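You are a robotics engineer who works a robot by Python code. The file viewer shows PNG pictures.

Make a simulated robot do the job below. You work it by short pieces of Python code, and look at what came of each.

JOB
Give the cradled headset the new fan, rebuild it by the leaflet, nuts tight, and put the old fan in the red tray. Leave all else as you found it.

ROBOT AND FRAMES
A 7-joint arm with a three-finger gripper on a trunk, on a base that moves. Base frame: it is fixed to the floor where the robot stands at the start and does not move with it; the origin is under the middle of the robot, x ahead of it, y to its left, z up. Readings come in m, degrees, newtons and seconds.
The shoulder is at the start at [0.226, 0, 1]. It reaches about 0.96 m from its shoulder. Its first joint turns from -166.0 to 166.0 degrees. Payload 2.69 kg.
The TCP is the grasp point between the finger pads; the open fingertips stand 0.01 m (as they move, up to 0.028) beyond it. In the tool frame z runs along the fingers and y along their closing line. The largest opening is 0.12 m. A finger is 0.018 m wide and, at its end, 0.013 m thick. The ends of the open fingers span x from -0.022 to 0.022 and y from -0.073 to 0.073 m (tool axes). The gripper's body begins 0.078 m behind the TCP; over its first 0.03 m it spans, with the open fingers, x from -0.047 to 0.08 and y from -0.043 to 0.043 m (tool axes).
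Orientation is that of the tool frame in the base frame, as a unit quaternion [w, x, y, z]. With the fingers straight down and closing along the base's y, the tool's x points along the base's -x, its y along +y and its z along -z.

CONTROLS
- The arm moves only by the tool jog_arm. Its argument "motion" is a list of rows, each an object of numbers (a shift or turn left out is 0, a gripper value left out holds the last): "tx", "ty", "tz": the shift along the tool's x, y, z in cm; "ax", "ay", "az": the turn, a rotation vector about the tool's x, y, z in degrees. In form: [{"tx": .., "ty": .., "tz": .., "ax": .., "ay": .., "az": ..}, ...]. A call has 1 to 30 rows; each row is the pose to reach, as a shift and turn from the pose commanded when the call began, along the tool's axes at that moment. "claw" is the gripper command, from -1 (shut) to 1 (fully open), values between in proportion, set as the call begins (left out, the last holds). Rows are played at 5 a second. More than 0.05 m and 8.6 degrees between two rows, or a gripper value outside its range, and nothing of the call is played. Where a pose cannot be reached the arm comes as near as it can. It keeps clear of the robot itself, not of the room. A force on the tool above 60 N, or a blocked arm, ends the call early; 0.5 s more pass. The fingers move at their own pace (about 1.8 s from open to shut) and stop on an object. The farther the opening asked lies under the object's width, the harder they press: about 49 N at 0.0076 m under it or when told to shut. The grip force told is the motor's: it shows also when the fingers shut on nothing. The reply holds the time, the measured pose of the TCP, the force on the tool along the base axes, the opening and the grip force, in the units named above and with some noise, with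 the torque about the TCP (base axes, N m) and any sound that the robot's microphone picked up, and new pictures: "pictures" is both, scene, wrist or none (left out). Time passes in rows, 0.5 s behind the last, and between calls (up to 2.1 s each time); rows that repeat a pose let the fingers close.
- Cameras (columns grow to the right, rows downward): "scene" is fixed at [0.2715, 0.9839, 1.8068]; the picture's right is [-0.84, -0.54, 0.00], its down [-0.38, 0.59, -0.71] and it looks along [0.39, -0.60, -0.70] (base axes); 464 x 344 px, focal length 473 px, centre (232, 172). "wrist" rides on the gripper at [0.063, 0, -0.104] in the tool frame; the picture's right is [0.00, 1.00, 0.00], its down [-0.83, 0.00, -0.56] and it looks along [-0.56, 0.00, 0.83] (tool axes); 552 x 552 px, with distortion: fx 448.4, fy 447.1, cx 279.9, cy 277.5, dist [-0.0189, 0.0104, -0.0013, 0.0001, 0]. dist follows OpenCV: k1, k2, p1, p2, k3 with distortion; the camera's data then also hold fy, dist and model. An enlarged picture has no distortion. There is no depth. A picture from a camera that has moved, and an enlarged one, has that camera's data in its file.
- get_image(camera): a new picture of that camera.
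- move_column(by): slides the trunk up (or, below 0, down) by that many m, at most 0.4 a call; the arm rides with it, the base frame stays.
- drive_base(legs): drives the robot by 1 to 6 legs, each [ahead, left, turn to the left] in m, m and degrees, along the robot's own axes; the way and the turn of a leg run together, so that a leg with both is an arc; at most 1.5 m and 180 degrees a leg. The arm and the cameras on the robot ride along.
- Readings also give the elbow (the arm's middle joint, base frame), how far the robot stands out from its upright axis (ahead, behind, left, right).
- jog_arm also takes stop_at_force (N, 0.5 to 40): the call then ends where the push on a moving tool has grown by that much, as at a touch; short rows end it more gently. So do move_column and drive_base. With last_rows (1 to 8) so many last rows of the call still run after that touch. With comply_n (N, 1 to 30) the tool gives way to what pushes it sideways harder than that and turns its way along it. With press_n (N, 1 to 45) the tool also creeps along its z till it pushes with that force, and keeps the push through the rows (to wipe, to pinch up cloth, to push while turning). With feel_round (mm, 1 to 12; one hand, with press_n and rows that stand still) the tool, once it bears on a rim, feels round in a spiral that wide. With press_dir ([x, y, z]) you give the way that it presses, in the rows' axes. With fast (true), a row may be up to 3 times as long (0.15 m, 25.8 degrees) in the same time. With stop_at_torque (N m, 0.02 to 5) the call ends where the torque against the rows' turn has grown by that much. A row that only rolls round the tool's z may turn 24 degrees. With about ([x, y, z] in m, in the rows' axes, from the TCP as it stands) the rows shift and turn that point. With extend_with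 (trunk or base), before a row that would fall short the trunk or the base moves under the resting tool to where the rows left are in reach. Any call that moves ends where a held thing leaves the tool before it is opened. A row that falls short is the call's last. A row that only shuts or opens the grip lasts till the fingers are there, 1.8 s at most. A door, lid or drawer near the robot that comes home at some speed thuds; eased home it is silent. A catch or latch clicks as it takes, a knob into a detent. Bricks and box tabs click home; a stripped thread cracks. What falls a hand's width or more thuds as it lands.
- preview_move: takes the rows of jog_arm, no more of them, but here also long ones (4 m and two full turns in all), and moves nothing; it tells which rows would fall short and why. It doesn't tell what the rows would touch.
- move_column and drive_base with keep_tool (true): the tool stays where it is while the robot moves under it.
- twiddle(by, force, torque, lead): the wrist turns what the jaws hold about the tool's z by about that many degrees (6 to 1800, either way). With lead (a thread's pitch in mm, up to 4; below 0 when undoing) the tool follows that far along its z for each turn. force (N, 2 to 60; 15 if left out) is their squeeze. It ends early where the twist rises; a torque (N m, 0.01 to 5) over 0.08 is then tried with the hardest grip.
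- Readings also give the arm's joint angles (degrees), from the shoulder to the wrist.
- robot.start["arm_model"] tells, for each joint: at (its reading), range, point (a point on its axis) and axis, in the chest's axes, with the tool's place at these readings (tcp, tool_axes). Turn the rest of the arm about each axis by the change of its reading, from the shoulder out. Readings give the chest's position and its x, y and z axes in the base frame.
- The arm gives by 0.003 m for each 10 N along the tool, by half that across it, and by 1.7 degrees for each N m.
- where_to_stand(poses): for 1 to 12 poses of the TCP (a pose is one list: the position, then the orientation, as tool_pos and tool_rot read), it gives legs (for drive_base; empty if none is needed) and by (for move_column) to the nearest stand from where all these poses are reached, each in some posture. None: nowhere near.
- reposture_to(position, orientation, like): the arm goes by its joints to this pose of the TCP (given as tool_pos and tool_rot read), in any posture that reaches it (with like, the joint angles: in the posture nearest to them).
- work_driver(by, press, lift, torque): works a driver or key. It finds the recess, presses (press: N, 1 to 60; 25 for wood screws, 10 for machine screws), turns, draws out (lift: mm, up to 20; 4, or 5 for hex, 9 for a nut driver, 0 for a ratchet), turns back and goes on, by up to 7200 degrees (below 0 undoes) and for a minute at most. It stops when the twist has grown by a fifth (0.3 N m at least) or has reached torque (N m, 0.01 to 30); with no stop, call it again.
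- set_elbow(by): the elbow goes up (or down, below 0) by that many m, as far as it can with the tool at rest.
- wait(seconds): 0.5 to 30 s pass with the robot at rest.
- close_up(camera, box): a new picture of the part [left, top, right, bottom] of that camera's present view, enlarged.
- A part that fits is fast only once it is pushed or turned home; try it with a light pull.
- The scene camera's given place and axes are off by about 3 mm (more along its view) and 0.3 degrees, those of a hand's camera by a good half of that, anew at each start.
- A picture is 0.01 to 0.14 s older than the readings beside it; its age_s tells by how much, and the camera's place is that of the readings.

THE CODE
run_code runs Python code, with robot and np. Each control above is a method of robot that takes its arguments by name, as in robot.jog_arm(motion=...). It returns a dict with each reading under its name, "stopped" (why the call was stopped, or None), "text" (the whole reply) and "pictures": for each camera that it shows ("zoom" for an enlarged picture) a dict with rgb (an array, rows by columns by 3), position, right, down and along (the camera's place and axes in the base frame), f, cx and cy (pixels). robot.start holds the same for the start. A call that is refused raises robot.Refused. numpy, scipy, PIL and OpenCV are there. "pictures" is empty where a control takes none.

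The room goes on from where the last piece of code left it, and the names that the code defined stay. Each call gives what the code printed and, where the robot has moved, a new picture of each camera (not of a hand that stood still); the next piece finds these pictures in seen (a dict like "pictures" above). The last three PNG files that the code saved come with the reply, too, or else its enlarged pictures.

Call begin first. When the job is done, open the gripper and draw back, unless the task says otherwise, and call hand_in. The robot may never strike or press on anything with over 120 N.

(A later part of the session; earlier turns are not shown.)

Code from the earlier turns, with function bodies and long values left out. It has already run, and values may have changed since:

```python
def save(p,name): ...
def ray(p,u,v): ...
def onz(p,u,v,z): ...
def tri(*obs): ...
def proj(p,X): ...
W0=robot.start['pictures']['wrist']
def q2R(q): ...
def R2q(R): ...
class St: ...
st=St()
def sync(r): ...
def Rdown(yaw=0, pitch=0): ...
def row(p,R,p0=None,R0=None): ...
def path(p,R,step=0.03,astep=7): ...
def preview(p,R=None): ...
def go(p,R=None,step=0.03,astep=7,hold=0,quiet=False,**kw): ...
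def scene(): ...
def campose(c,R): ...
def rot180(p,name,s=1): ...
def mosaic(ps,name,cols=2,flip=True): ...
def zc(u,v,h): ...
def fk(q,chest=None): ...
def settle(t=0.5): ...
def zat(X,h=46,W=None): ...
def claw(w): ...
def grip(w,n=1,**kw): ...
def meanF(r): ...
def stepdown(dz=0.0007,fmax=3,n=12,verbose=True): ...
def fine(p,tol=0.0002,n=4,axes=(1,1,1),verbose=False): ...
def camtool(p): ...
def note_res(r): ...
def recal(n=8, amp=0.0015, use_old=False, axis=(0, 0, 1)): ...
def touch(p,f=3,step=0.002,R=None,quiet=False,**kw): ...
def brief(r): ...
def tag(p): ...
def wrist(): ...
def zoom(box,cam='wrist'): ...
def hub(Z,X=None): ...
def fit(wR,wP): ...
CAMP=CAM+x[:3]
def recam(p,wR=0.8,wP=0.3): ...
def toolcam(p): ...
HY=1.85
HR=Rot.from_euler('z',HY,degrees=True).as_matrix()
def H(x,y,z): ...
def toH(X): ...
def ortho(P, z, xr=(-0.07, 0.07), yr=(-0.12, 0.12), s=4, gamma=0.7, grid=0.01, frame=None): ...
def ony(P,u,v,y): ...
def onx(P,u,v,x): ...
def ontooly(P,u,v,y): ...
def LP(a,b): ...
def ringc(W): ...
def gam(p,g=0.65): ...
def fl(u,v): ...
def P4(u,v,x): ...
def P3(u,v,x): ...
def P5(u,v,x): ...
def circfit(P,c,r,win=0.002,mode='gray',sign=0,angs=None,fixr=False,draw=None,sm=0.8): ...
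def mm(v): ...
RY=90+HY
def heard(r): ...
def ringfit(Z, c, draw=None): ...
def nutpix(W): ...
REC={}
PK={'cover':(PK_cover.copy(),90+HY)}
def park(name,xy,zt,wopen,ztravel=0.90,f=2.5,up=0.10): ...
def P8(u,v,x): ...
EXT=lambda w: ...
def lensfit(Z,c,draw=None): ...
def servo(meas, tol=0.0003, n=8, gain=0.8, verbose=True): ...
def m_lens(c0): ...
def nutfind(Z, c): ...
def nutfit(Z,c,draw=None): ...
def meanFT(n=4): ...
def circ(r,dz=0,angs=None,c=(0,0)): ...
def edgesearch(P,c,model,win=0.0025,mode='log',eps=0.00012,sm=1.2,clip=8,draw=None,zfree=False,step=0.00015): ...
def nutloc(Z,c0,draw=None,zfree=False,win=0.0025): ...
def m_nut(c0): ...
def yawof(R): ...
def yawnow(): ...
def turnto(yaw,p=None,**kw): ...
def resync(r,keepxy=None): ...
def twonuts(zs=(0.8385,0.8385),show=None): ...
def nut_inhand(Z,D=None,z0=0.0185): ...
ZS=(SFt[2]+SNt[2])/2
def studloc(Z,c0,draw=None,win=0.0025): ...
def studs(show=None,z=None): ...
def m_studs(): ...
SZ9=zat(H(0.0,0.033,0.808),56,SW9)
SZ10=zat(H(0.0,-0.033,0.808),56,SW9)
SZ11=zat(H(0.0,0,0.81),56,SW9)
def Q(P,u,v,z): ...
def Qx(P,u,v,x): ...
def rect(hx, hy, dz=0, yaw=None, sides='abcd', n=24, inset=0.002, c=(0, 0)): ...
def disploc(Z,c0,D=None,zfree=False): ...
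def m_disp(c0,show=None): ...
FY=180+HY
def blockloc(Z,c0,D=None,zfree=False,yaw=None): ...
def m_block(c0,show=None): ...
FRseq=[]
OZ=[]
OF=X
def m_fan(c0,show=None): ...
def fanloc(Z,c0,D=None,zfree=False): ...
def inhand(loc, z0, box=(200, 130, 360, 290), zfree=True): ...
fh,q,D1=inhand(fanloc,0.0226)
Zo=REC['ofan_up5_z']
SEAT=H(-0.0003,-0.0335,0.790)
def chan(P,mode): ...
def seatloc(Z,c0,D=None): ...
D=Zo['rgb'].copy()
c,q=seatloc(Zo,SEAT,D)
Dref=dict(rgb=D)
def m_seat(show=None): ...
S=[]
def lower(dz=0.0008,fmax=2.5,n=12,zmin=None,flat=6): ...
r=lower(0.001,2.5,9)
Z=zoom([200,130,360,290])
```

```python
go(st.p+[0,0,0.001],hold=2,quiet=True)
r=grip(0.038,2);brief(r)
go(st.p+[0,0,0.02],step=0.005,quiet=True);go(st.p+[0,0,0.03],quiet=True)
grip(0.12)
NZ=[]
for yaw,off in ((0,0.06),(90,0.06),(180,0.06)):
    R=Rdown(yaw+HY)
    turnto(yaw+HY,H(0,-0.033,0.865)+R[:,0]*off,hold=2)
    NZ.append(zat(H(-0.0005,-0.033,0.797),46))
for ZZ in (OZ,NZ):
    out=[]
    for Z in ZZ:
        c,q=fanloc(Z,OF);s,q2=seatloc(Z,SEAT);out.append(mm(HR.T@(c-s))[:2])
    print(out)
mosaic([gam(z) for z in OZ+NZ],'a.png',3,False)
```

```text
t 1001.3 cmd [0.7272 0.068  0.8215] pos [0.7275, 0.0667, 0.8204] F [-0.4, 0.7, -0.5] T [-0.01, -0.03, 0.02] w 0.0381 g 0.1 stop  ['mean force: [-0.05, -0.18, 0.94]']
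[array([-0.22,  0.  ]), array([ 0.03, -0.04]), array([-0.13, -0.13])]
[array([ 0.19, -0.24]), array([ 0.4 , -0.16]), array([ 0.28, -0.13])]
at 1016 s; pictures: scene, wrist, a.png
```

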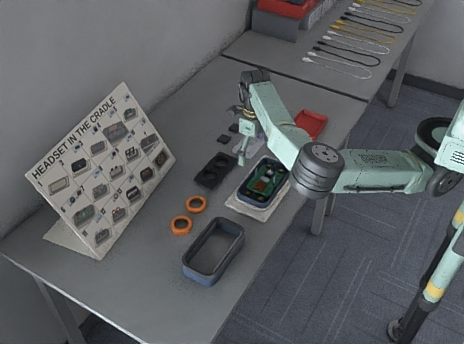

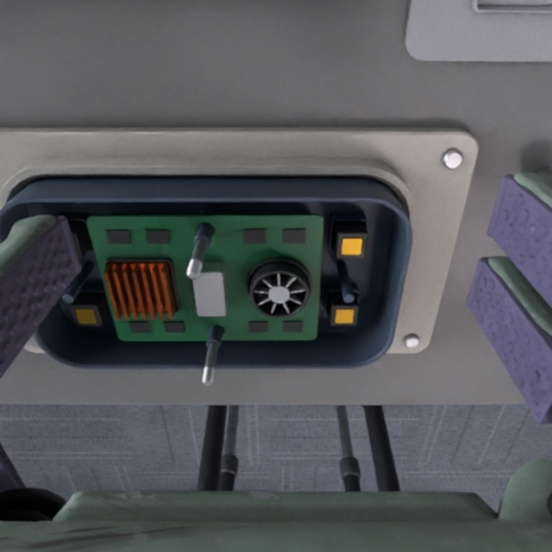

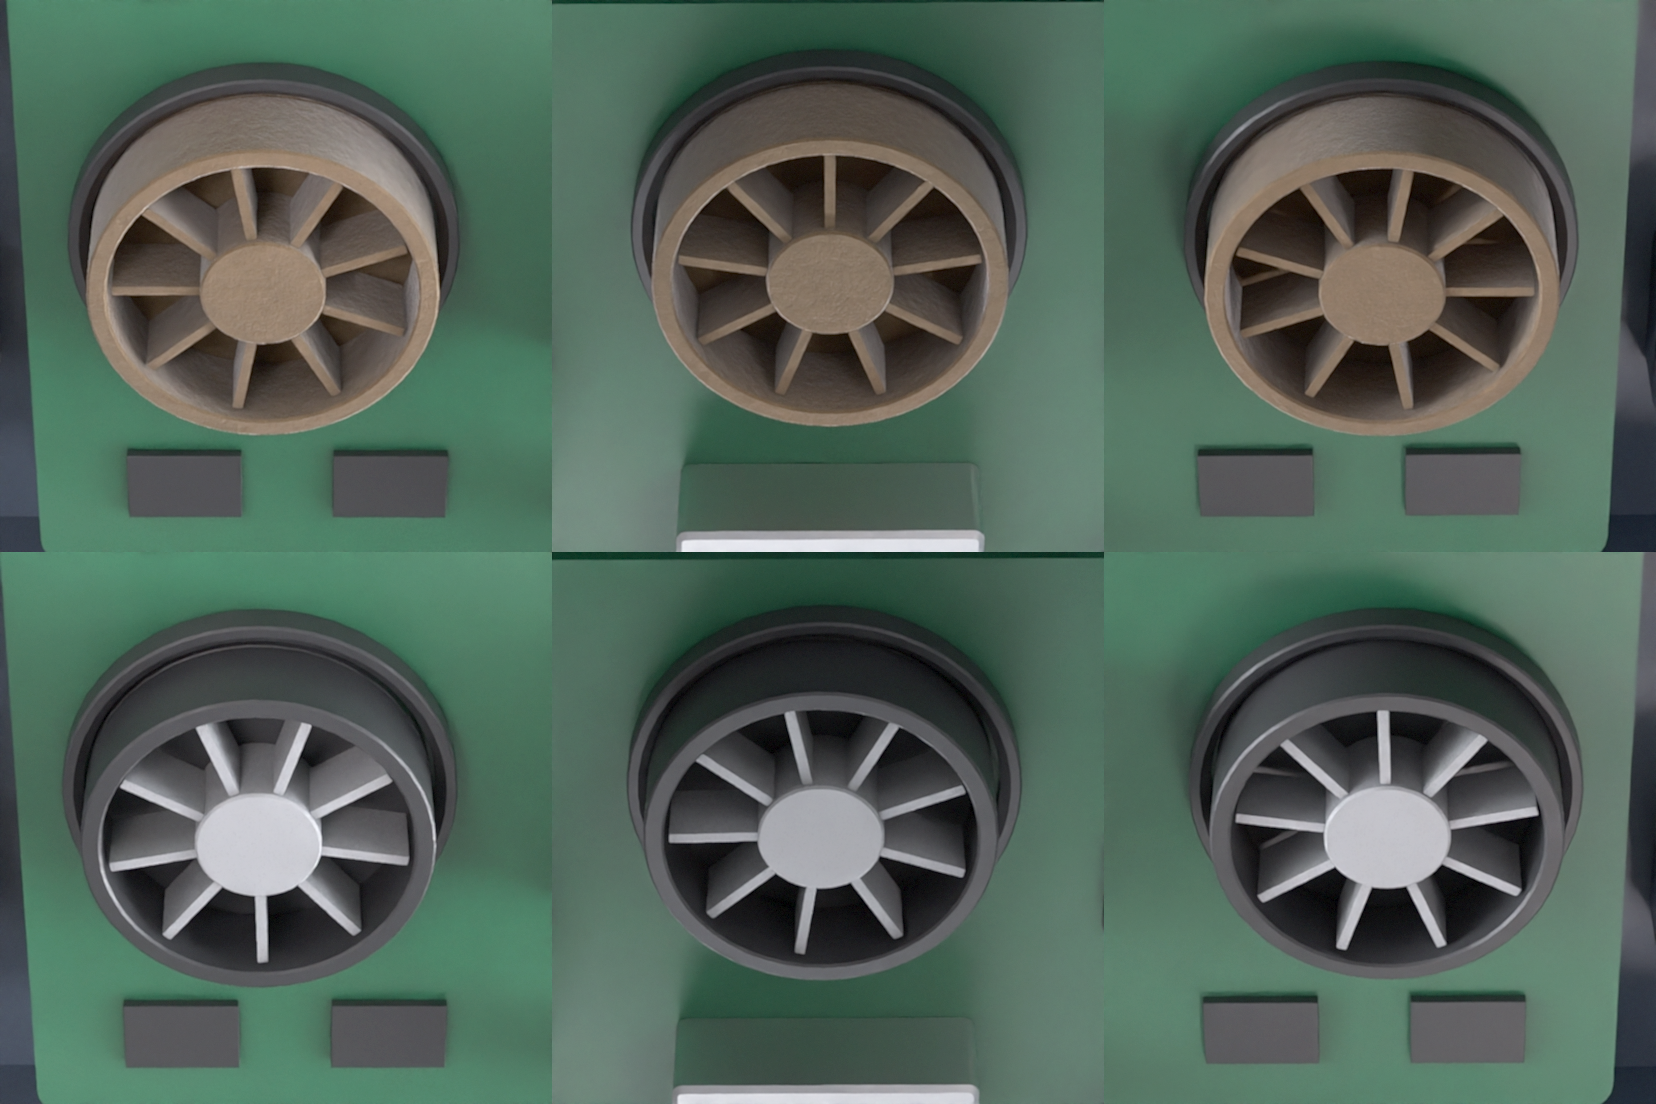

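```python
go(H(0,0,0.862),Rdown(FY),hold=2,quiet=True)
MS=[]
for dz in (0,0.002,-0.002):
    go(H(0,0,0.862+dz),hold=2,quiet=True);mid,a,L,W=studs();MS.append(np.r_[mid,a,L])
MS=np.mean(MS,0);print(mm(toH(MS[:3])),MS[3:])
go(st.p+[0,0,0.03],quiet=True);grip(0.022)
pk,Rk=PK['frame']
go([pk[0],pk[1],0.89],Rk,quiet=True);go([pk[0],pk[1],0.812],hold=2,quiet=True)
def holeloc(Z,c0,D=None,r=0.00278,win=0.003):
    return edgesearch(Z,c0,[circ(r,0,np.arange(0,360,8))],draw=D,win=win,eps=0.0001,clip=8)
def holes(cen,yaw=None,show=None,r=0.00278):
    yaw=HY if yaw is None else yaw
    W=wrist();out=[];e=np.array([np.cos(np.radians(yaw)),np.sin(np.radians(yaw)),0])
    for s in (1,-1):
        c0=np.array(cen)+e*s*0.030
        Z=zat(c0,46,W);D=Z['rgb'].copy();c,q=holeloc(Z,c0,D,r);out.append(c)
        if show is not None: show.append(dict(rgb=D))
        if q<0.5: print('  weak hole',s,q)
    mid=(out[0]+out[1])/2;v=out[0]-out[1]
    return mid,np.degrees(np.arctan2(v[1],v[0])),np.linalg.norm(v),W
S=[];cF=np.array([pk[0],pk[1],0.763])
mid,a,L,W=holes(cF,show=S);print(mm(mid-W['pt']),a,mm(L))
t=st.p+(mid-W['pt']);t[2]=0.7952
r=touch(t,2.5,0.0015);assert not r['stopped']
def m_holes(c,**kw):
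    def f():
        mid,a,L,W=holes(c,**kw);d=mid-W['pt'];d[2]=0;print('  yaw',round(a,2),'L',mm(L));return d
    return f
servo(m_holes(cF,show=S),0.0004)
mosaic(S[-2:],'a.png',2,False)
```

```text
stud [ 29.71  -0.39 827.23] 0.84
  stud [-30.08  -0.45 827.23] 0.81
  stud [ 29.96  -0.18 827.23] 0.82
  stud [-29.94  -0.3  827.23] 0.81
  stud [ 29.98  -0.12 827.23] 0.82
  stud [-29.66  -0.27 827.23] 0.81
[ -0.    -0.29 827.23] [1.9592 0.0598]
[ -0.3   -0.06 -49.05] 1.7279333647965138 60.22
t 1027.3 cmd [ 0.8647 -0.0551  0.7952] pos [0.864, -0.0547, 0.7955] F [0.0, 0.4, -0.3] T [0.01, 0.0, -0.02] w 0.0222 g 0.1 stop  []
  yaw 1.85 L 60.51
  servo [-0.67  0.17  0.  ]
  yaw 1.88 L 60.55
  servo [-0.57  0.15  0.  ]
  yaw 1.71 L 60.5
  servo [ 0.19 -0.    0.  ]
at 1029 s; pictures: scene, wrist, a.png
```

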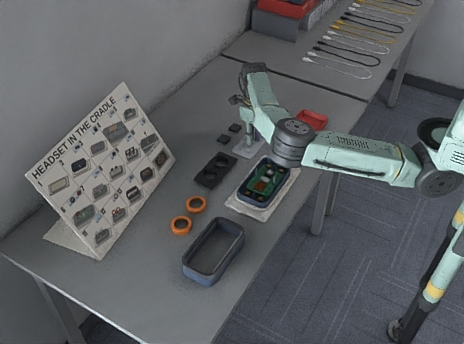

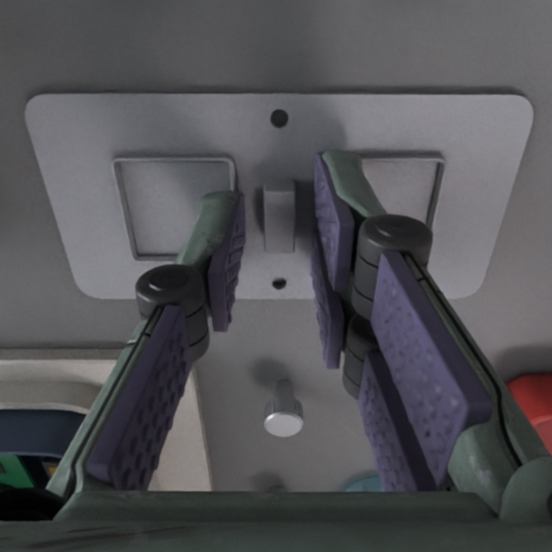

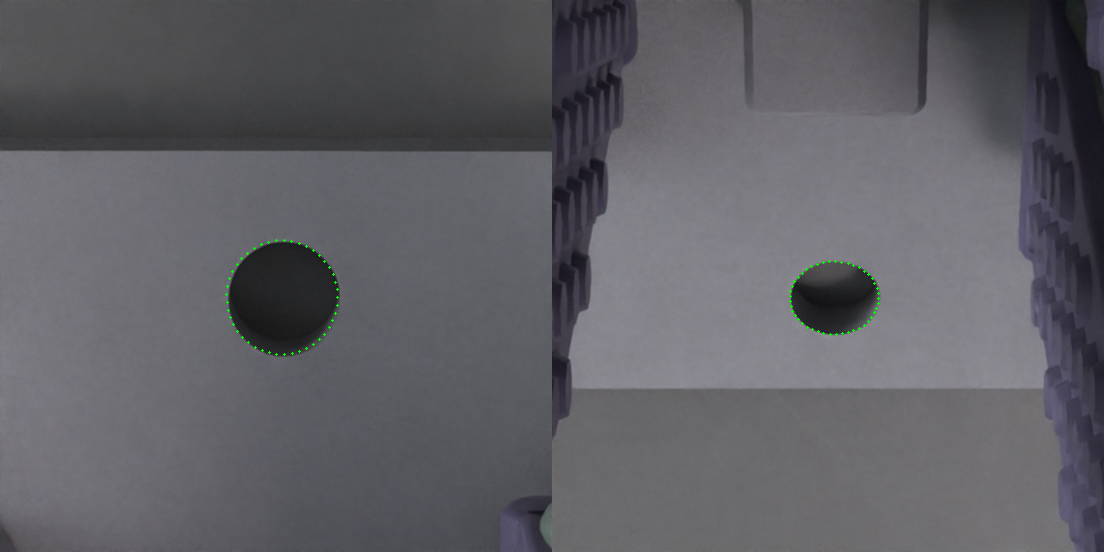

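```python
r=grip(0.015,2);r=grip(0.003,4);brief(r)
assert 0.007<r['width']<0.012
go(st.p+[0,0,0.015],step=0.003,quiet=True)
go(st.p+[0,0,0.075],quiet=True)
def holes_tool(Zs,z0,r=0.00278,Lnom=0.060):
    # holes of the held plate in the tool frame, scaled to their known spacing
    P=[]
    for Z,c0 in Zs:
        T=toolcam(Z);c,q=holeloc(T,np.array([c0[0],c0[1],z0]),None,r);P.append(c)
        if q<0.5: print('weak',q)
    k=Lnom/np.linalg.norm(P[0]-P[1]);P=[CAMP+(p-CAMP)*k for p in P]
    v=P[0]-P[1];return (P[0]+P[1])/2,np.degrees(np.arctan2(v[1],v[0]))
def zt(c): 
    u,v=proj(toolcam(W0),c);return zc(int(round(u)),int(round(v)),46)
ref=FRseq[4][2]
print('ref',holes_tool([(ref[0],(0.03,0)),(ref[1],(-0.03,0))],0.032))
hm,ha=holes_tool([(zt([0.03,0,0.032]),(0.03,0)),(zt([-0.03,0,0.032]),(-0.03,0))],0.032);print('now',mm(hm),ha)
Rf=Rdown(180+MS[3]+ha)   # tool z points down, so a hole line at +ha in the tool lies at -ha about base z
print((Rf@np.array([np.cos(np.radians(ha)),np.sin(np.radians(ha)),0])),np.radians(MS[3]))
tgt=MS[:3]-Rf@hm;tgt[2]=ZS+0.003+hm[2]+0.002
go([tgt[0],tgt[1],0.90],Rf,quiet=True)
go([tgt[0],tgt[1],0.875],hold=1,quiet=True)
r=touch(tgt,2.5,0.0015);print(tgt)
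Zn=zt([0.03,0,0.032]);Zf=zt([-0.03,0,0.032])
mosaic(FRseq[3][2]+[Zn,Zf],'a.png',2,False)
```

```text
t 1031.1 cmd [ 0.8637 -0.0548  0.7952] pos [0.8633, -0.0555, 0.7949] F [-0.6, 0.9, 0.0] T [-0.01, -0.01, 0.0] w 0.0101 g 38.0 stop  ['mean force: [0.08, -0.17, -0.13]']
ref (array([-0.0001, -0.0004,  0.0314]), np.float64(-0.007987852550577304))
now [ 0.77 -0.37 31.17] -0.09464058516475302
[0.9994 0.0342 0.    ] 0.03419529816890133
t 1038.4 cmd [0.725  0.1009 0.8634] pos [0.7245, 0.1004, 0.8639] F [-0.1, -0.2, -0.8] T [0.01, 0.03, 0.0] w 0.0101 g 38.5 stop  []
[0.725  0.1009 0.8634]
at 1038 s; pictures: scene, wrist, a.png
```

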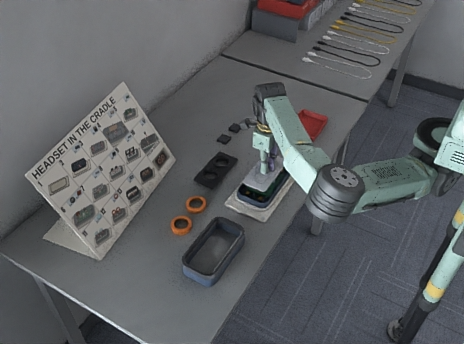

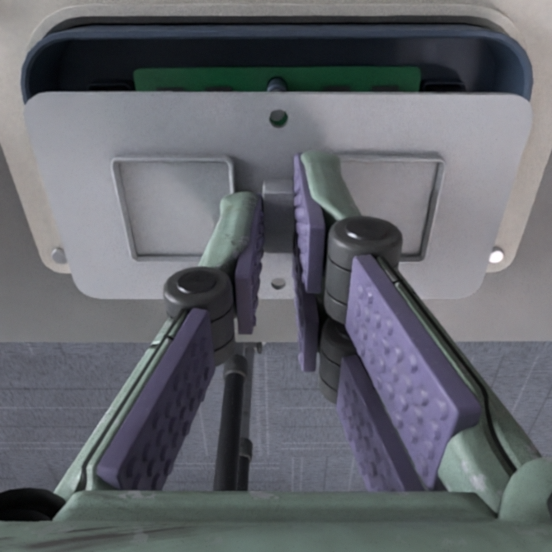

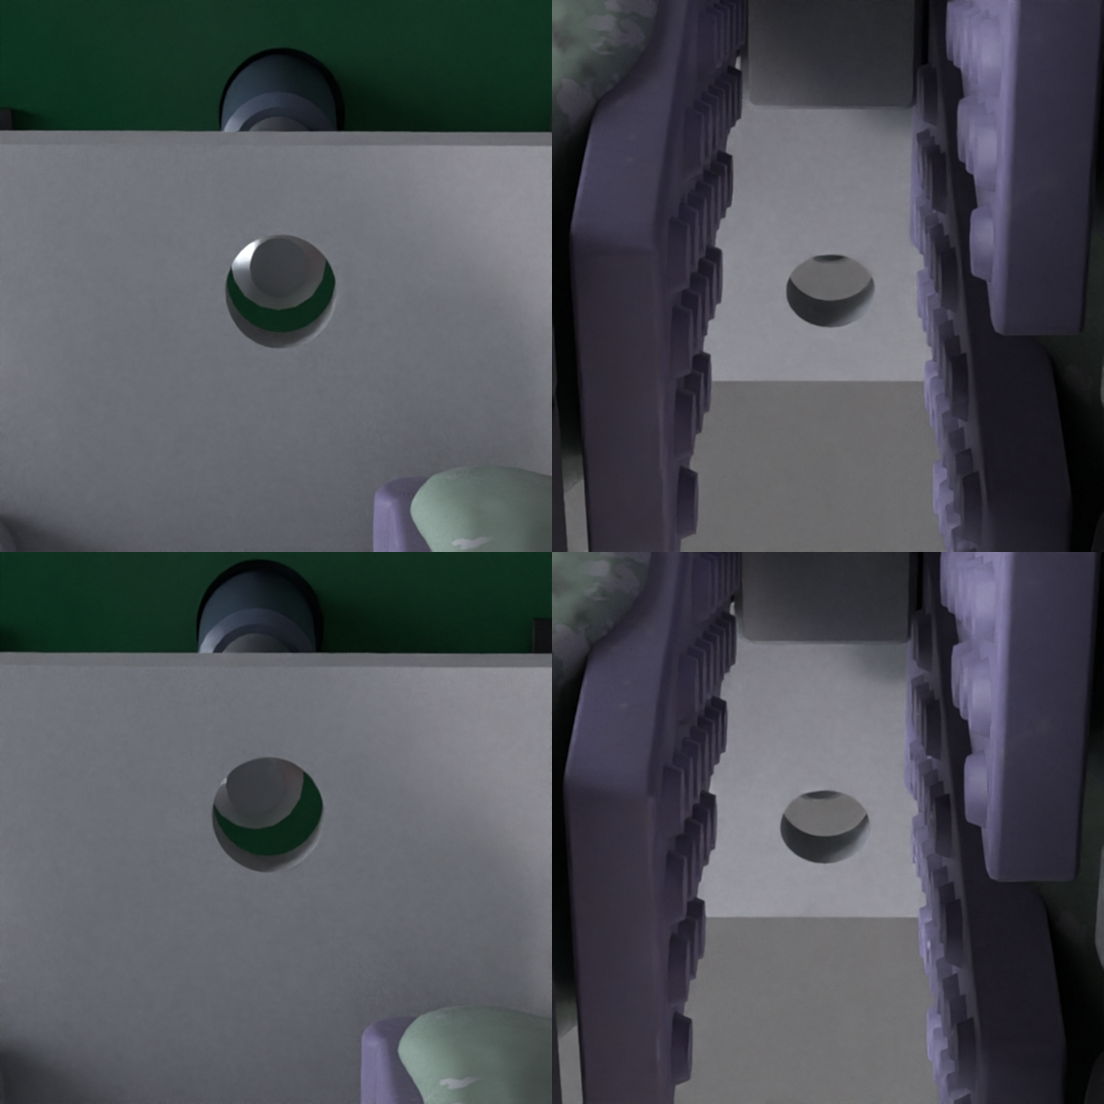

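```python
go(st.p-st.R[:,1]*0.0005,hold=2,quiet=True)
r=lower(0.001,2.5,7)
Zn=zt([0.03,0,0.032]);Zf=zt([-0.03,0,0.032])
mosaic([Zn,Zf],'a.png',2,False)
```

```text
z 0.8624 [0.7256, 0.1011, 0.8609] [ 0.02 -0.02  0.11] [0.01, -0.02, 0.02] []
  z 0.8614 [0.7248, 0.101, 0.8606] [ 0.08 -0.28 -0.64] [0.0, -0.04, 0.02] []
  z 0.8604 [0.7248, 0.101, 0.8606] [ 0.11 -0.06 -0.16] [0.01, 0.04, 0.0] []
  z 0.8594 [0.7251, 0.1005, 0.8596] [-0.27  0.17  0.03] [0.0, 0.04, 0.01] []
  z 0.8584 [0.7245, 0.1014, 0.8577] [ 0.4   0.2  -0.37] [-0.01, -0.05, 0.01] []
  z 0.8574 [0.7246, 0.1009, 0.8548] [-0.39  0.21 -0.31] [0.0, -0.01, 0.02] []
  z 0.8564 [0.725, 0.1016, 0.8548] [-0.14  0.21  0.01] [0.02, 0.01, 0.01] []
at 1045 s; pictures: scene, wrist, a.png
```

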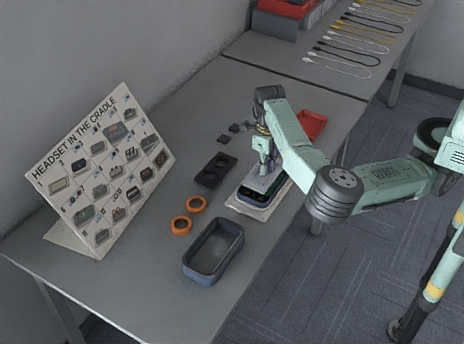

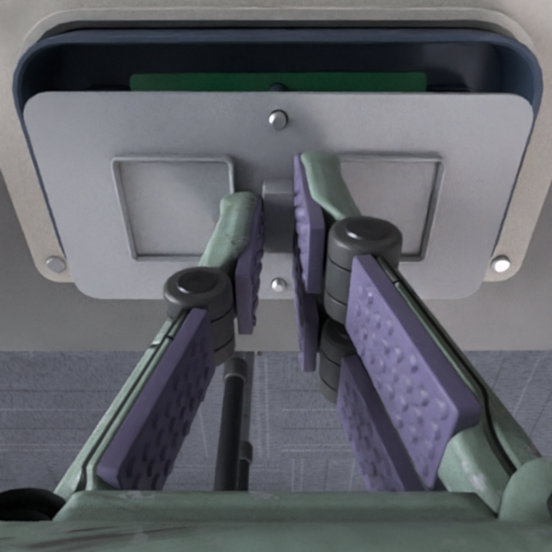

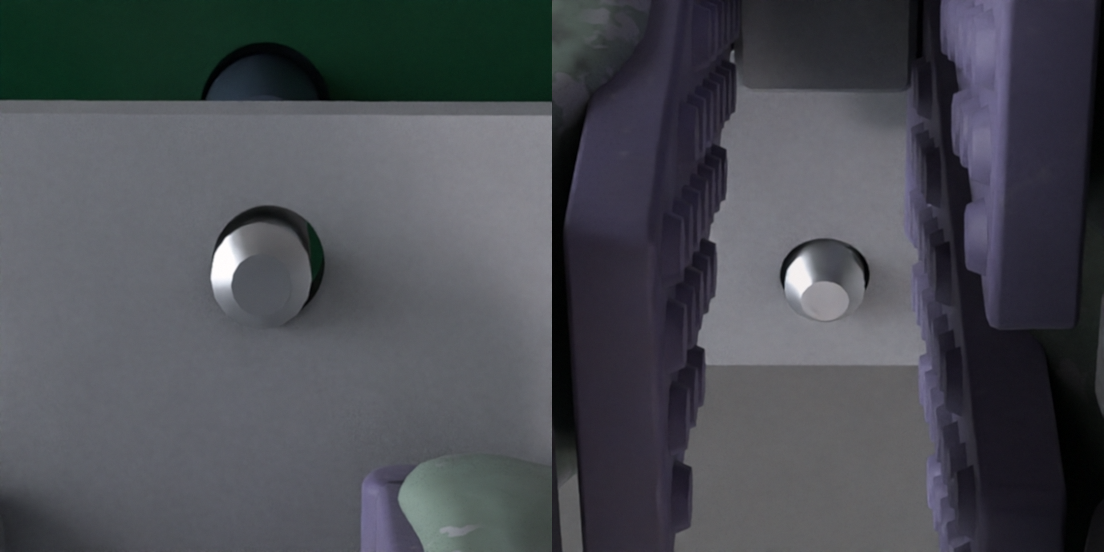

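```python
r=lower(0.002,2.5,8)
if meanF(r)[2]<2.5: r=lower(0.001,2.5,8)
W=wrist()
mosaic([REC['frame_seated'],W],'a.png',2,False)
S=[];mid,a,L,W=studs(S);print('stud tips below TCP',mm(mid-W['pt']),mm(L))
```

```text
z 0.8544 [0.7252, 0.1013, 0.8525] [ 0.25 -0.08 -0.21] [0.02, -0.04, 0.05] []
  z 0.8524 [0.7252, 0.1004, 0.8514] [-0.44 -0.14 -0.55] [0.02, 0.02, 0.0] []
  z 0.8504 [0.7264, 0.101, 0.8502] [-0.3   0.28 -0.44] [-0.01, -0.01, -0.02] []
  z 0.8484 [0.7246, 0.1015, 0.8487] [-0.09  0.   -0.37] [0.01, 0.02, 0.01] []
  z 0.8464 [0.7253, 0.1014, 0.8453] [-0.19  0.27 -0.81] [0.03, -0.01, -0.02] []
  z 0.8444 [0.7246, 0.1014, 0.8446] [-0.08 -0.13 -0.48] [-0.02, 0.03, 0.03] []
  z 0.8424 [0.7245, 0.1004, 0.843] [-0.09  0.2  -0.37] [0.0, 0.03, -0.01] []
  z 0.8404 [0.7243, 0.1006, 0.8398] [-0.67  0.19 -0.21] [-0.03, 0.02, 0.01] []
  z 0.8394 [0.7257, 0.1013, 0.84] [-0.16 -0.18 -0.22] [0.01, 0.02, -0.02] []
  z 0.8384 [0.7247, 0.1004, 0.839] [-0.18  0.09 -0.27] [0.0, -0.01, -0.01] []
  z 0.8374 [0.7257, 0.1017, 0.8379] [-0.04 -0.32 -0.31] [0.0, 0.0, 0.02] []
  z 0.8364 [0.7247, 0.1018, 0.8359] [-0.35  0.19 -0.36] [-0.02, -0.03, 0.02] []
  z 0.8354 [0.7247, 0.1018, 0.8358] [-0.13  0.21  2.43] [-0.01, 0.04, -0.01] []
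  z 0.8344 [0.7247, 0.1018, 0.8358] [-0.14  0.08  4.77] [-0.06, 0.06, 0.03] []
  stud [ 29.98   0.2  827.23] 0.61
  stud [-29.27   0.08 827.23] 0.78
stud tips below TCP [ 1.09  0.32 -7.53] 59.25
at 1058 s; pictures: scene, wrist, a.png
```

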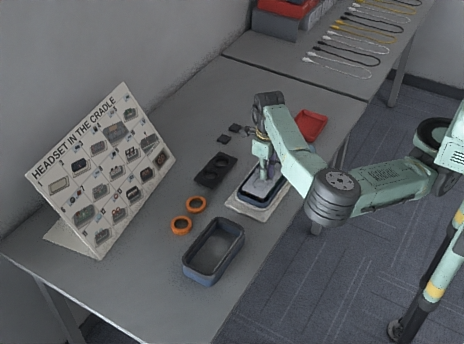

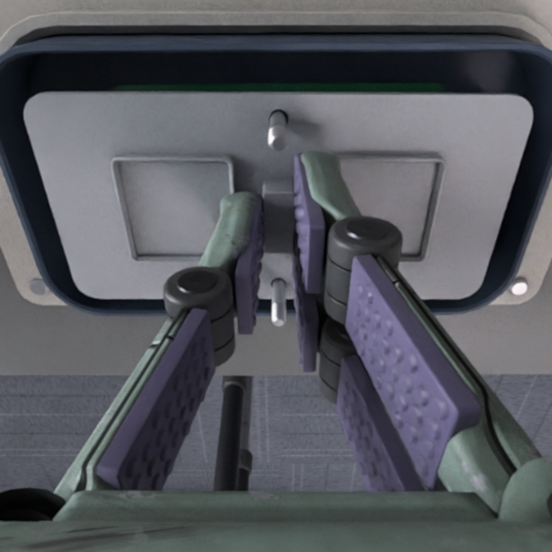

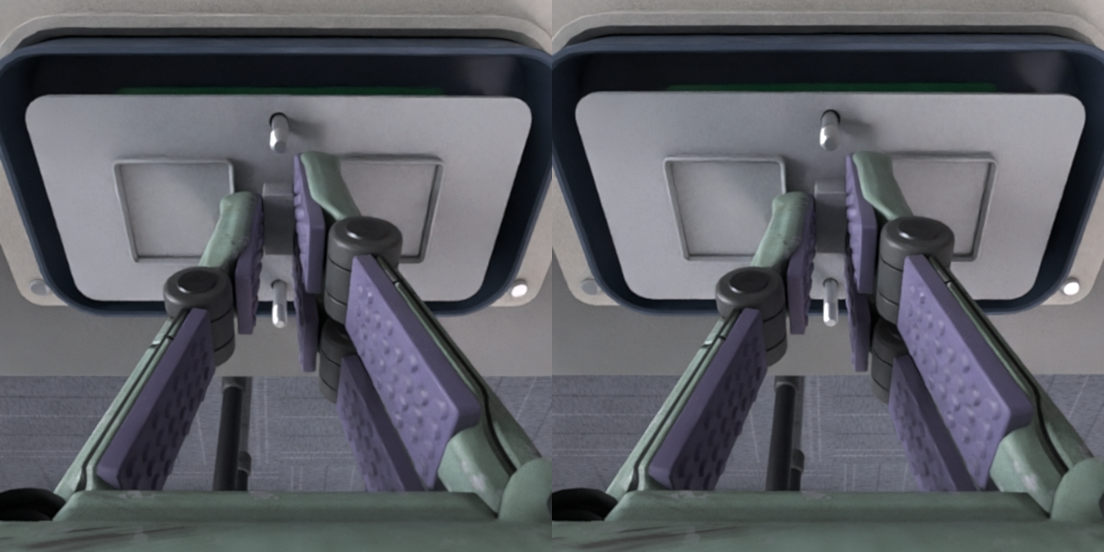

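```python
go(st.p+[0,0,0.0016],hold=2,quiet=True)
r=grip(0.022,2);brief(r)
go(st.p+[0,0,0.025],step=0.005,quiet=True);go(st.p+[0,0,0.03],quiet=True)
grip(0.046);turnto(RY)
def pick_disp(name):
    pk,Rk=PK[name]
    go([pk[0],pk[1],0.89],Rk,quiet=True);go([pk[0],pk[1],0.812],hold=2,quiet=True)
    S=[];c0=np.array([pk[0],pk[1],0.770])
    d=m_disp(c0,S)();t=st.p+d;t[2]=0.7926
    r=touch(t,2.5,0.0015,quiet=True);assert not r['stopped']
    servo(m_disp(c0,S),0.0005)
    Z=zat(c0,85);c,q=disploc(Z,c0,None,True);print('free z',mm(c-Z['pt']),q)
    r=grip(0.039,2);r=grip(0.030,4);brief(r);assert 0.0315<r['width']<0.0355
    go(st.p+[0,0,0.015],step=0.005,quiet=True);go(st.p+[0,0,0.09],quiet=True)
    h,q,D=inhand(disploc,0.0228,(195,130,365,300));print('in hand',mm(HR.T@h),q)
    return h,D
dh,D1=pick_disp('dispL')
go(H(0,0.033,0.895),quiet=True)
go(H(0,0.033,0.852),hold=2,quiet=True)
Z=zoom([195,100,365,270])
mosaic([gam(D1),Z],'a.png',2,False)
save(ortho(Z,0.807,(-0.025,0.025),(0.005,0.035),s=16,grid=0.005,gamma=1),'b.png')
```

```text
t 1059.5 cmd [0.725  0.1014 0.836 ] pos [0.7246, 0.1018, 0.8358] F [0.0, -0.2, -0.6] T [0.0, 0.01, -0.01] w 0.022 g 0.0 stop  ['mean force: [-0.13, 0.1, 0.23]']
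  servo [0.35 0.51 0.  ]
  servo [-0.41  0.16  0.  ]
free z [ -0.37  -0.01 -22.35] 0.9005005359649658
t 1074.9 cmd [ 0.9509 -0.0147  0.7926] pos [0.9501, -0.0166, 0.7924] F [-0.8, 0.4, 0.5] T [0.06, 0.01, -0.01] w 0.0338 g 18.1 stop  ['mean force: [0.22, 0.18, -0.06]']
in hand [  0.24   0.02 -22.37] 0.9331613183021545
at 1080 s; pictures: scene, wrist, a.png, b.png
```

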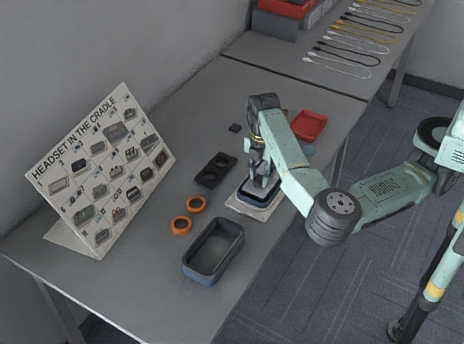

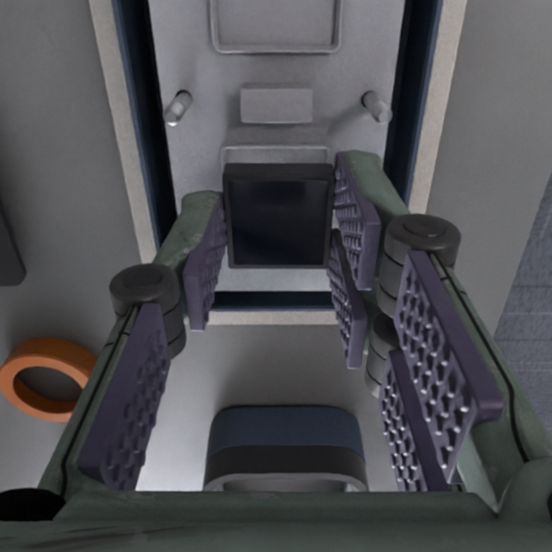

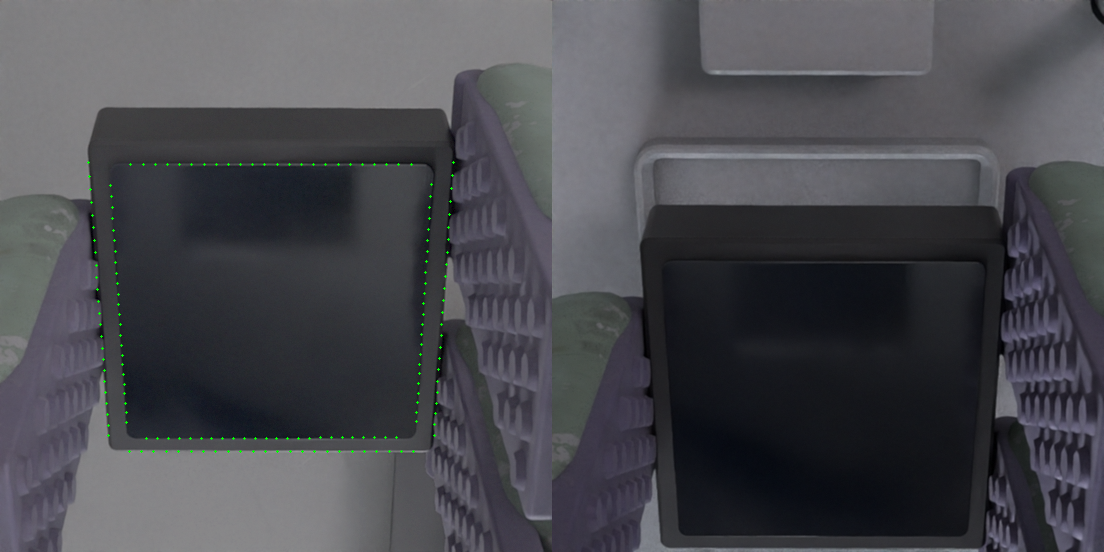

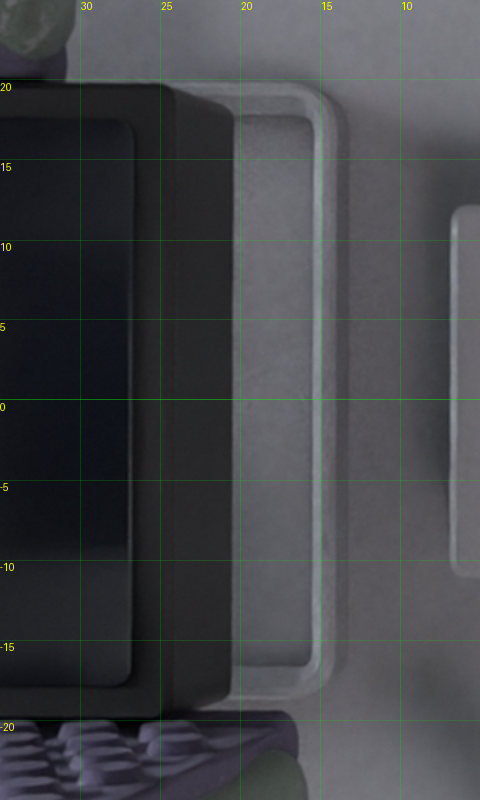

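```python
def seg(p0,p1,nrm,n=20):
    P=np.linspace(p0,p1,n);return P@HR.T,np.tile(np.array(nrm,float)@HR.T,(n,1))
def pocketloc(Z,c0,D=None):
    m=[seg([-0.014,-0.0174,0.002],[0.014,-0.0174,0.002],[0,1,0],24),seg([-0.014,-0.0192,0.003],[0.014,-0.0192,0.003],[0,1,0],24)]
    for s in (1,-1): m+=[seg([s*0.0175,-0.0158,0.0],[s*0.0175,-0.0135,0.0],[1,0,0],10),seg([s*0.0192,-0.016,0.003],[s*0.0192,-0.0135,0.003],[1,0,0],10)]
    return edgesearch(Z,c0,m,draw=D,win=0.001,clip=3,step=0.0001)
def m_pocket(c0,h,show):
    def f():
        Z=zoom([195,100,365,270]);D=Z['rgb'].copy();c,q=pocketloc(Z,c0,D);d=c-Z['pt']-h;d[2]=0
        show.append(dict(rgb=D));print('  pocket',mm(toH(c)),round(q,2))
        if q<0.35: raise Exception('bad fit %s'%q)
        return d
    return f
S=[];servo(m_pocket(H(0.0003,0.0332,0.804),dh,S),0.0003)
mosaic(S[-1:],'a.png',1,False)
r=touch([st.p[0],st.p[1],0.842],2.5,0.0015)
r=lower(0.001,2.5,9)
mosaic([S[-1],REC['dispL_seated'],wrist()],'a.png',3,False)
```

```text
pocket [  0.57  33.21 804.  ] 0.96
  servo [0.59 0.31 0.  ]
  pocket [  0.38  33.21 804.  ] 0.98
  servo [-0.38 -0.22  0.  ]
  pocket [ -0.77  32.73 804.  ] 0.91
  servo [-1.04  0.41  0.  ]
  pocket [ -0.12  33.54 804.  ] 0.99
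  servo [0.49 0.16 0.  ]
  pocket [ -0.23  33.4  804.  ] 0.99
  servo [-0.04 -0.14  0.  ]
t 1085.1 cmd [0.7245 0.1351 0.842 ] pos [0.7239, 0.135, 0.8423] F [-0.4, 0.0, 0.0] T [0.0, -0.04, 0.01] w 0.0338 g 18.3 stop  []
  z 0.8410 [0.7234, 0.1329, 0.8403] [-0.3   0.04  0.11] [-0.02, -0.01, -0.05] []
  z 0.8400 [0.7241, 0.1337, 0.84] [ 0.22  0.29 -0.01] [0.0, -0.01, -0.04] []
  z 0.8390 [0.7237, 0.1338, 0.8379] [-0.3   0.   -0.29] [-0.03, -0.02, -0.02] []
  z 0.8380 [0.7236, 0.135, 0.8373] [ 0.05  0.14 -0.28] [0.02, 0.03, -0.01] []
  z 0.8370 [0.7236, 0.1352, 0.8362] [ 0.04 -0.05  0.06] [0.02, 0.0, 0.0] []
  z 0.8360 [0.7236, 0.1352, 0.8362] [-0.02 -0.08  1.95] [0.02, -0.02, -0.01] []
  z 0.8350 [0.7236, 0.1352, 0.8361] [ 0.56 -0.37  4.19] [-0.03, 0.04, 0.01] []
at 1091 s; pictures: scene, wrist, a.png
```

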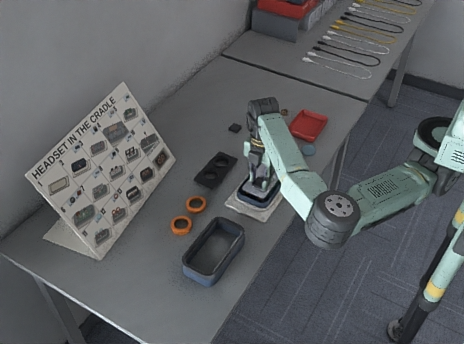

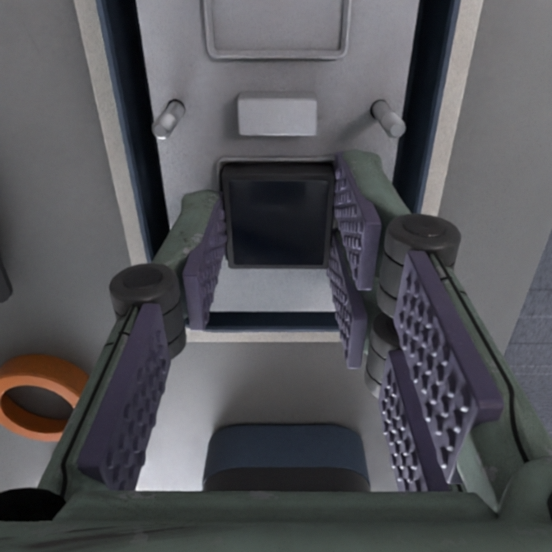

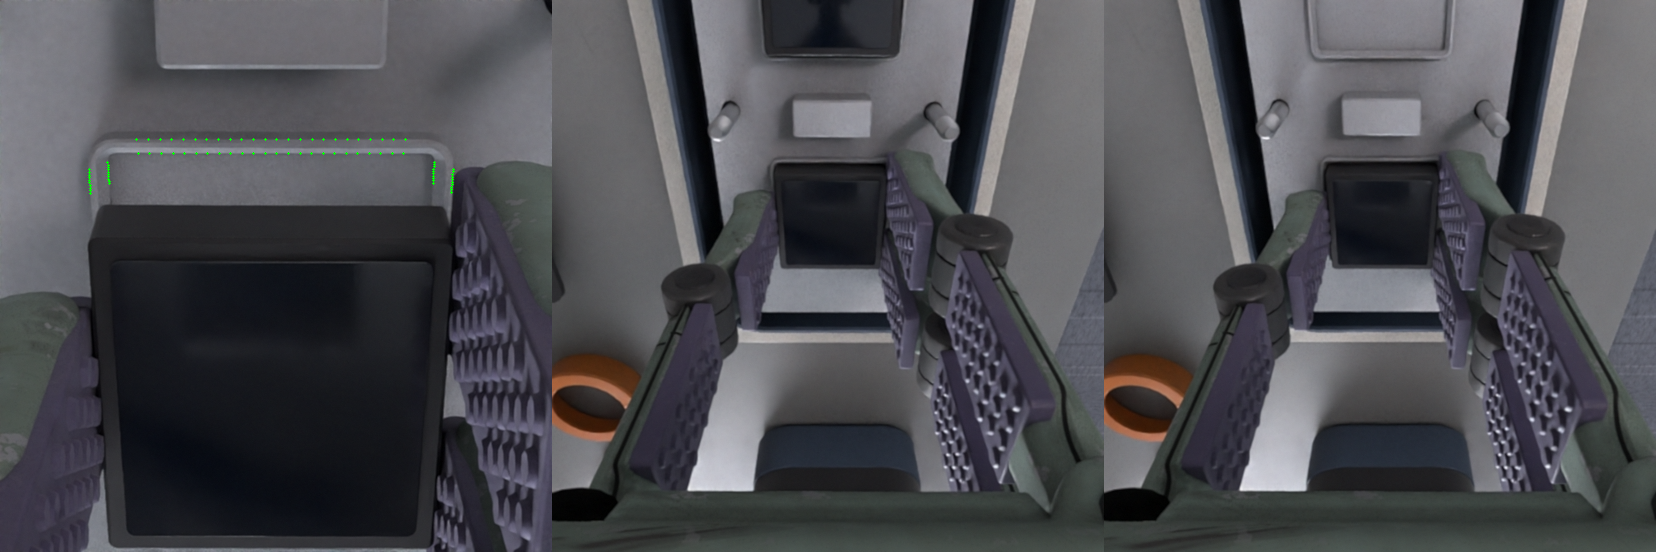

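```python
go(st.p+[0,0,0.0015],hold=2,quiet=True)
r=grip(0.046,2);brief(r)
go(st.p+[0,0,0.015],step=0.005,quiet=True);ZL=zat(H(0,0.033,0.812),80);go(st.p+[0,0,0.04],quiet=True)
dh,D1=pick_disp('dispR')
go(H(0,-0.033,0.895),quiet=True)
go(H(-0.0003,-0.0328,0.852),hold=2,quiet=True)
S=[];servo(m_pocket(H(0.0,-0.0328,0.804),dh,S),0.0003)
r=touch([st.p[0],st.p[1],0.842],2.5,0.0015)
r=lower(0.001,2.5,9)
mosaic([gam(ZL),S[-1],REC['dispR_seated'],wrist()],'a.png',2,False)
```

```text
t 1092.9 cmd [0.7245 0.1351 0.8365] pos [0.7235, 0.1351, 0.8362] F [-0.4, -0.4, -0.3] T [-0.02, -0.01, -0.01] w 0.0464 g 0.1 stop  ['mean force: [0.1, 0.07, 0.25]']
  servo [0.1  0.17 0.  ]
free z [  0.1    0.15 -22.44] 0.89495849609375
t 1103.8 cmd [ 0.9508 -0.0845  0.7926] pos [0.9497, -0.0859, 0.7925] F [-0.2, 0.4, -0.2] T [-0.02, 0.02, 0.0] w 0.0344 g 22.8 stop  ['mean force: [0.04, 0.02, -0.42]']
in hand [  0.2    0.21 -21.99] 0.8750235438346863
  pocket [  0.16 -32.66 804.  ] 0.96
  servo [0.54 0.21 0.  ]
  pocket [ -0.25 -32.93 804.  ] 0.98
  servo [-0.4  -0.45  0.  ]
  pocket [ -0.43 -33.18 804.  ] 0.98
  servo [-0.36 -0.45  0.  ]
  pocket [  0.04 -33.29 804.  ] 0.97
  servo [0.49 0.1  0.  ]
  pocket [ -0.59 -32.98 804.  ] 0.99
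  servo [-0.34  0.23  0.  ]
  pocket [ -0.76 -32.91 804.  ] 0.98
  servo [-0.34  0.18  0.  ]
  pocket [ -0.94 -32.79 804.  ] 0.98
  servo [-0.33  0.19  0.  ]
  pocket [ -0.4 -33.1 804. ] 0.97
  servo [ 0.24 -0.6   0.  ]
t 1116.8 cmd [0.7262 0.0683 0.842 ] pos [0.7256, 0.0668, 0.8422] F [0.4, -0.8, 0.4] T [0.0, -0.02, 0.01] w 0.0344 g 22.3 stop  []
  z 0.8410 [0.7255, 0.0681, 0.8391] [-0.17 -0.37 -0.27] [-0.01, -0.01, 0.0] []
  z 0.8400 [0.7256, 0.0666, 0.8376] [-0.32  0.12 -0.25] [-0.03, 0.04, -0.03] []
  z 0.8390 [0.7256, 0.0666, 0.8377] [ 0.6   0.13 -0.12] [-0.02, -0.01, 0.02] []
  z 0.8380 [0.7253, 0.0664, 0.8383] [ 0.18 -0.1  -0.51] [-0.01, -0.01, -0.02] []
  z 0.8370 [0.7251, 0.0677, 0.8364] [0.34 0.39 0.05] [0.0, 0.03, 0.0] []
  z 0.8360 [0.7256, 0.0675, 0.8347] [ 0.58 -0.19  1.55] [0.03, 0.02, 0.0] []
  z 0.8350 [0.7256, 0.0675, 0.8347] [0.45 0.19 3.12] [-0.01, 0.06, 0.0] []
at 1123 s; pictures: scene, wrist, a.png
```

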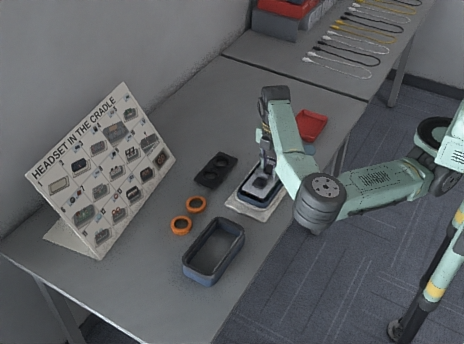

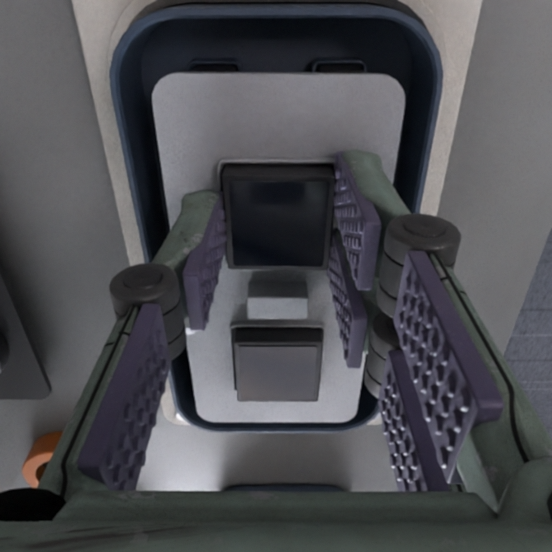

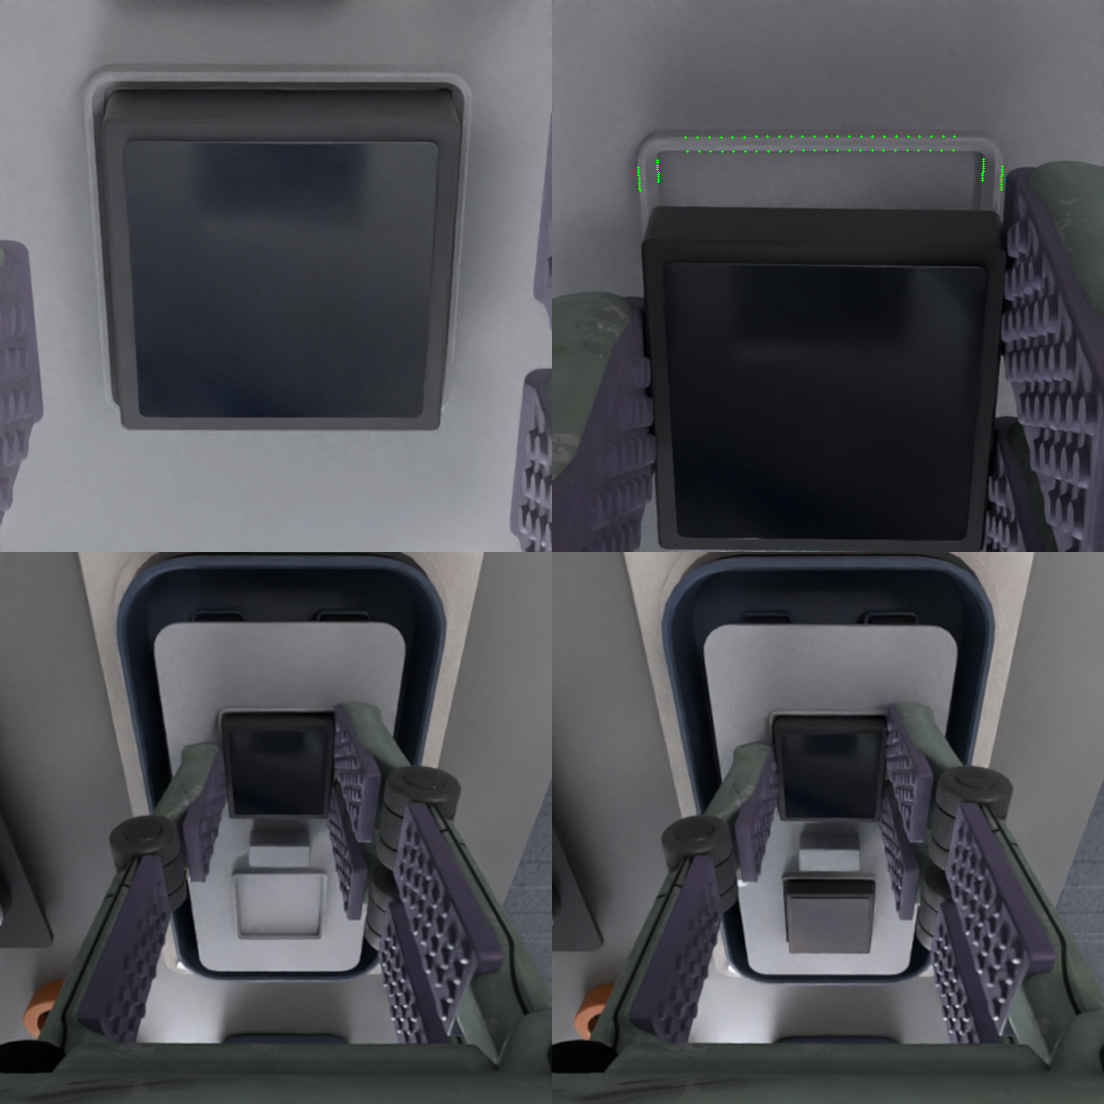

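```python
go(st.p+[0,0,0.0012],hold=2,quiet=True)
r=grip(0.046,2);brief(r)
go(st.p+[0,0,0.015],step=0.005,quiet=True);go(st.p+[0,0,0.05],quiet=True)
grip(0.12)
turnto(150,[0.80,0.10,0.92])
R=Rdown(180+HY,25);p=campose(H(0.2,0,0.905),R)
go([0.84,0.105,0.90],R,quiet=True)
r=go(p,R,hold=2)
W=wrist();N9=zat(H(0.0,0.033,0.808),56,W);N10=zat(H(0.0,-0.033,0.808),56,W);N11=zat(H(0.0,0,0.81),56,W)
mosaic([gam(z) for z in (SZ10,SZ11,SZ9,N10,N11,N9)],'a.png',3)
```

```text
t 1124.6 cmd [0.7262 0.0683 0.8362] pos [0.7256, 0.0675, 0.8347] F [-0.1, 0.8, 0.3] T [0.03, 0.05, 0.02] w 0.0465 g 0.1 stop  ['mean force: [0.23, 0.02, 0.15]']
t 1133.2 cmd [0.8247 0.1048 0.8374] pos [0.8232, 0.1034, 0.8358] F [-0.5, -0.2, 1.0] T [0.01, 0.0, 0.02] w 0.1201 g 0.1 stop  ['mean force: [-0.21, -0.38, -0.45]']
at 1133 s; pictures: scene, wrist, a.png
```

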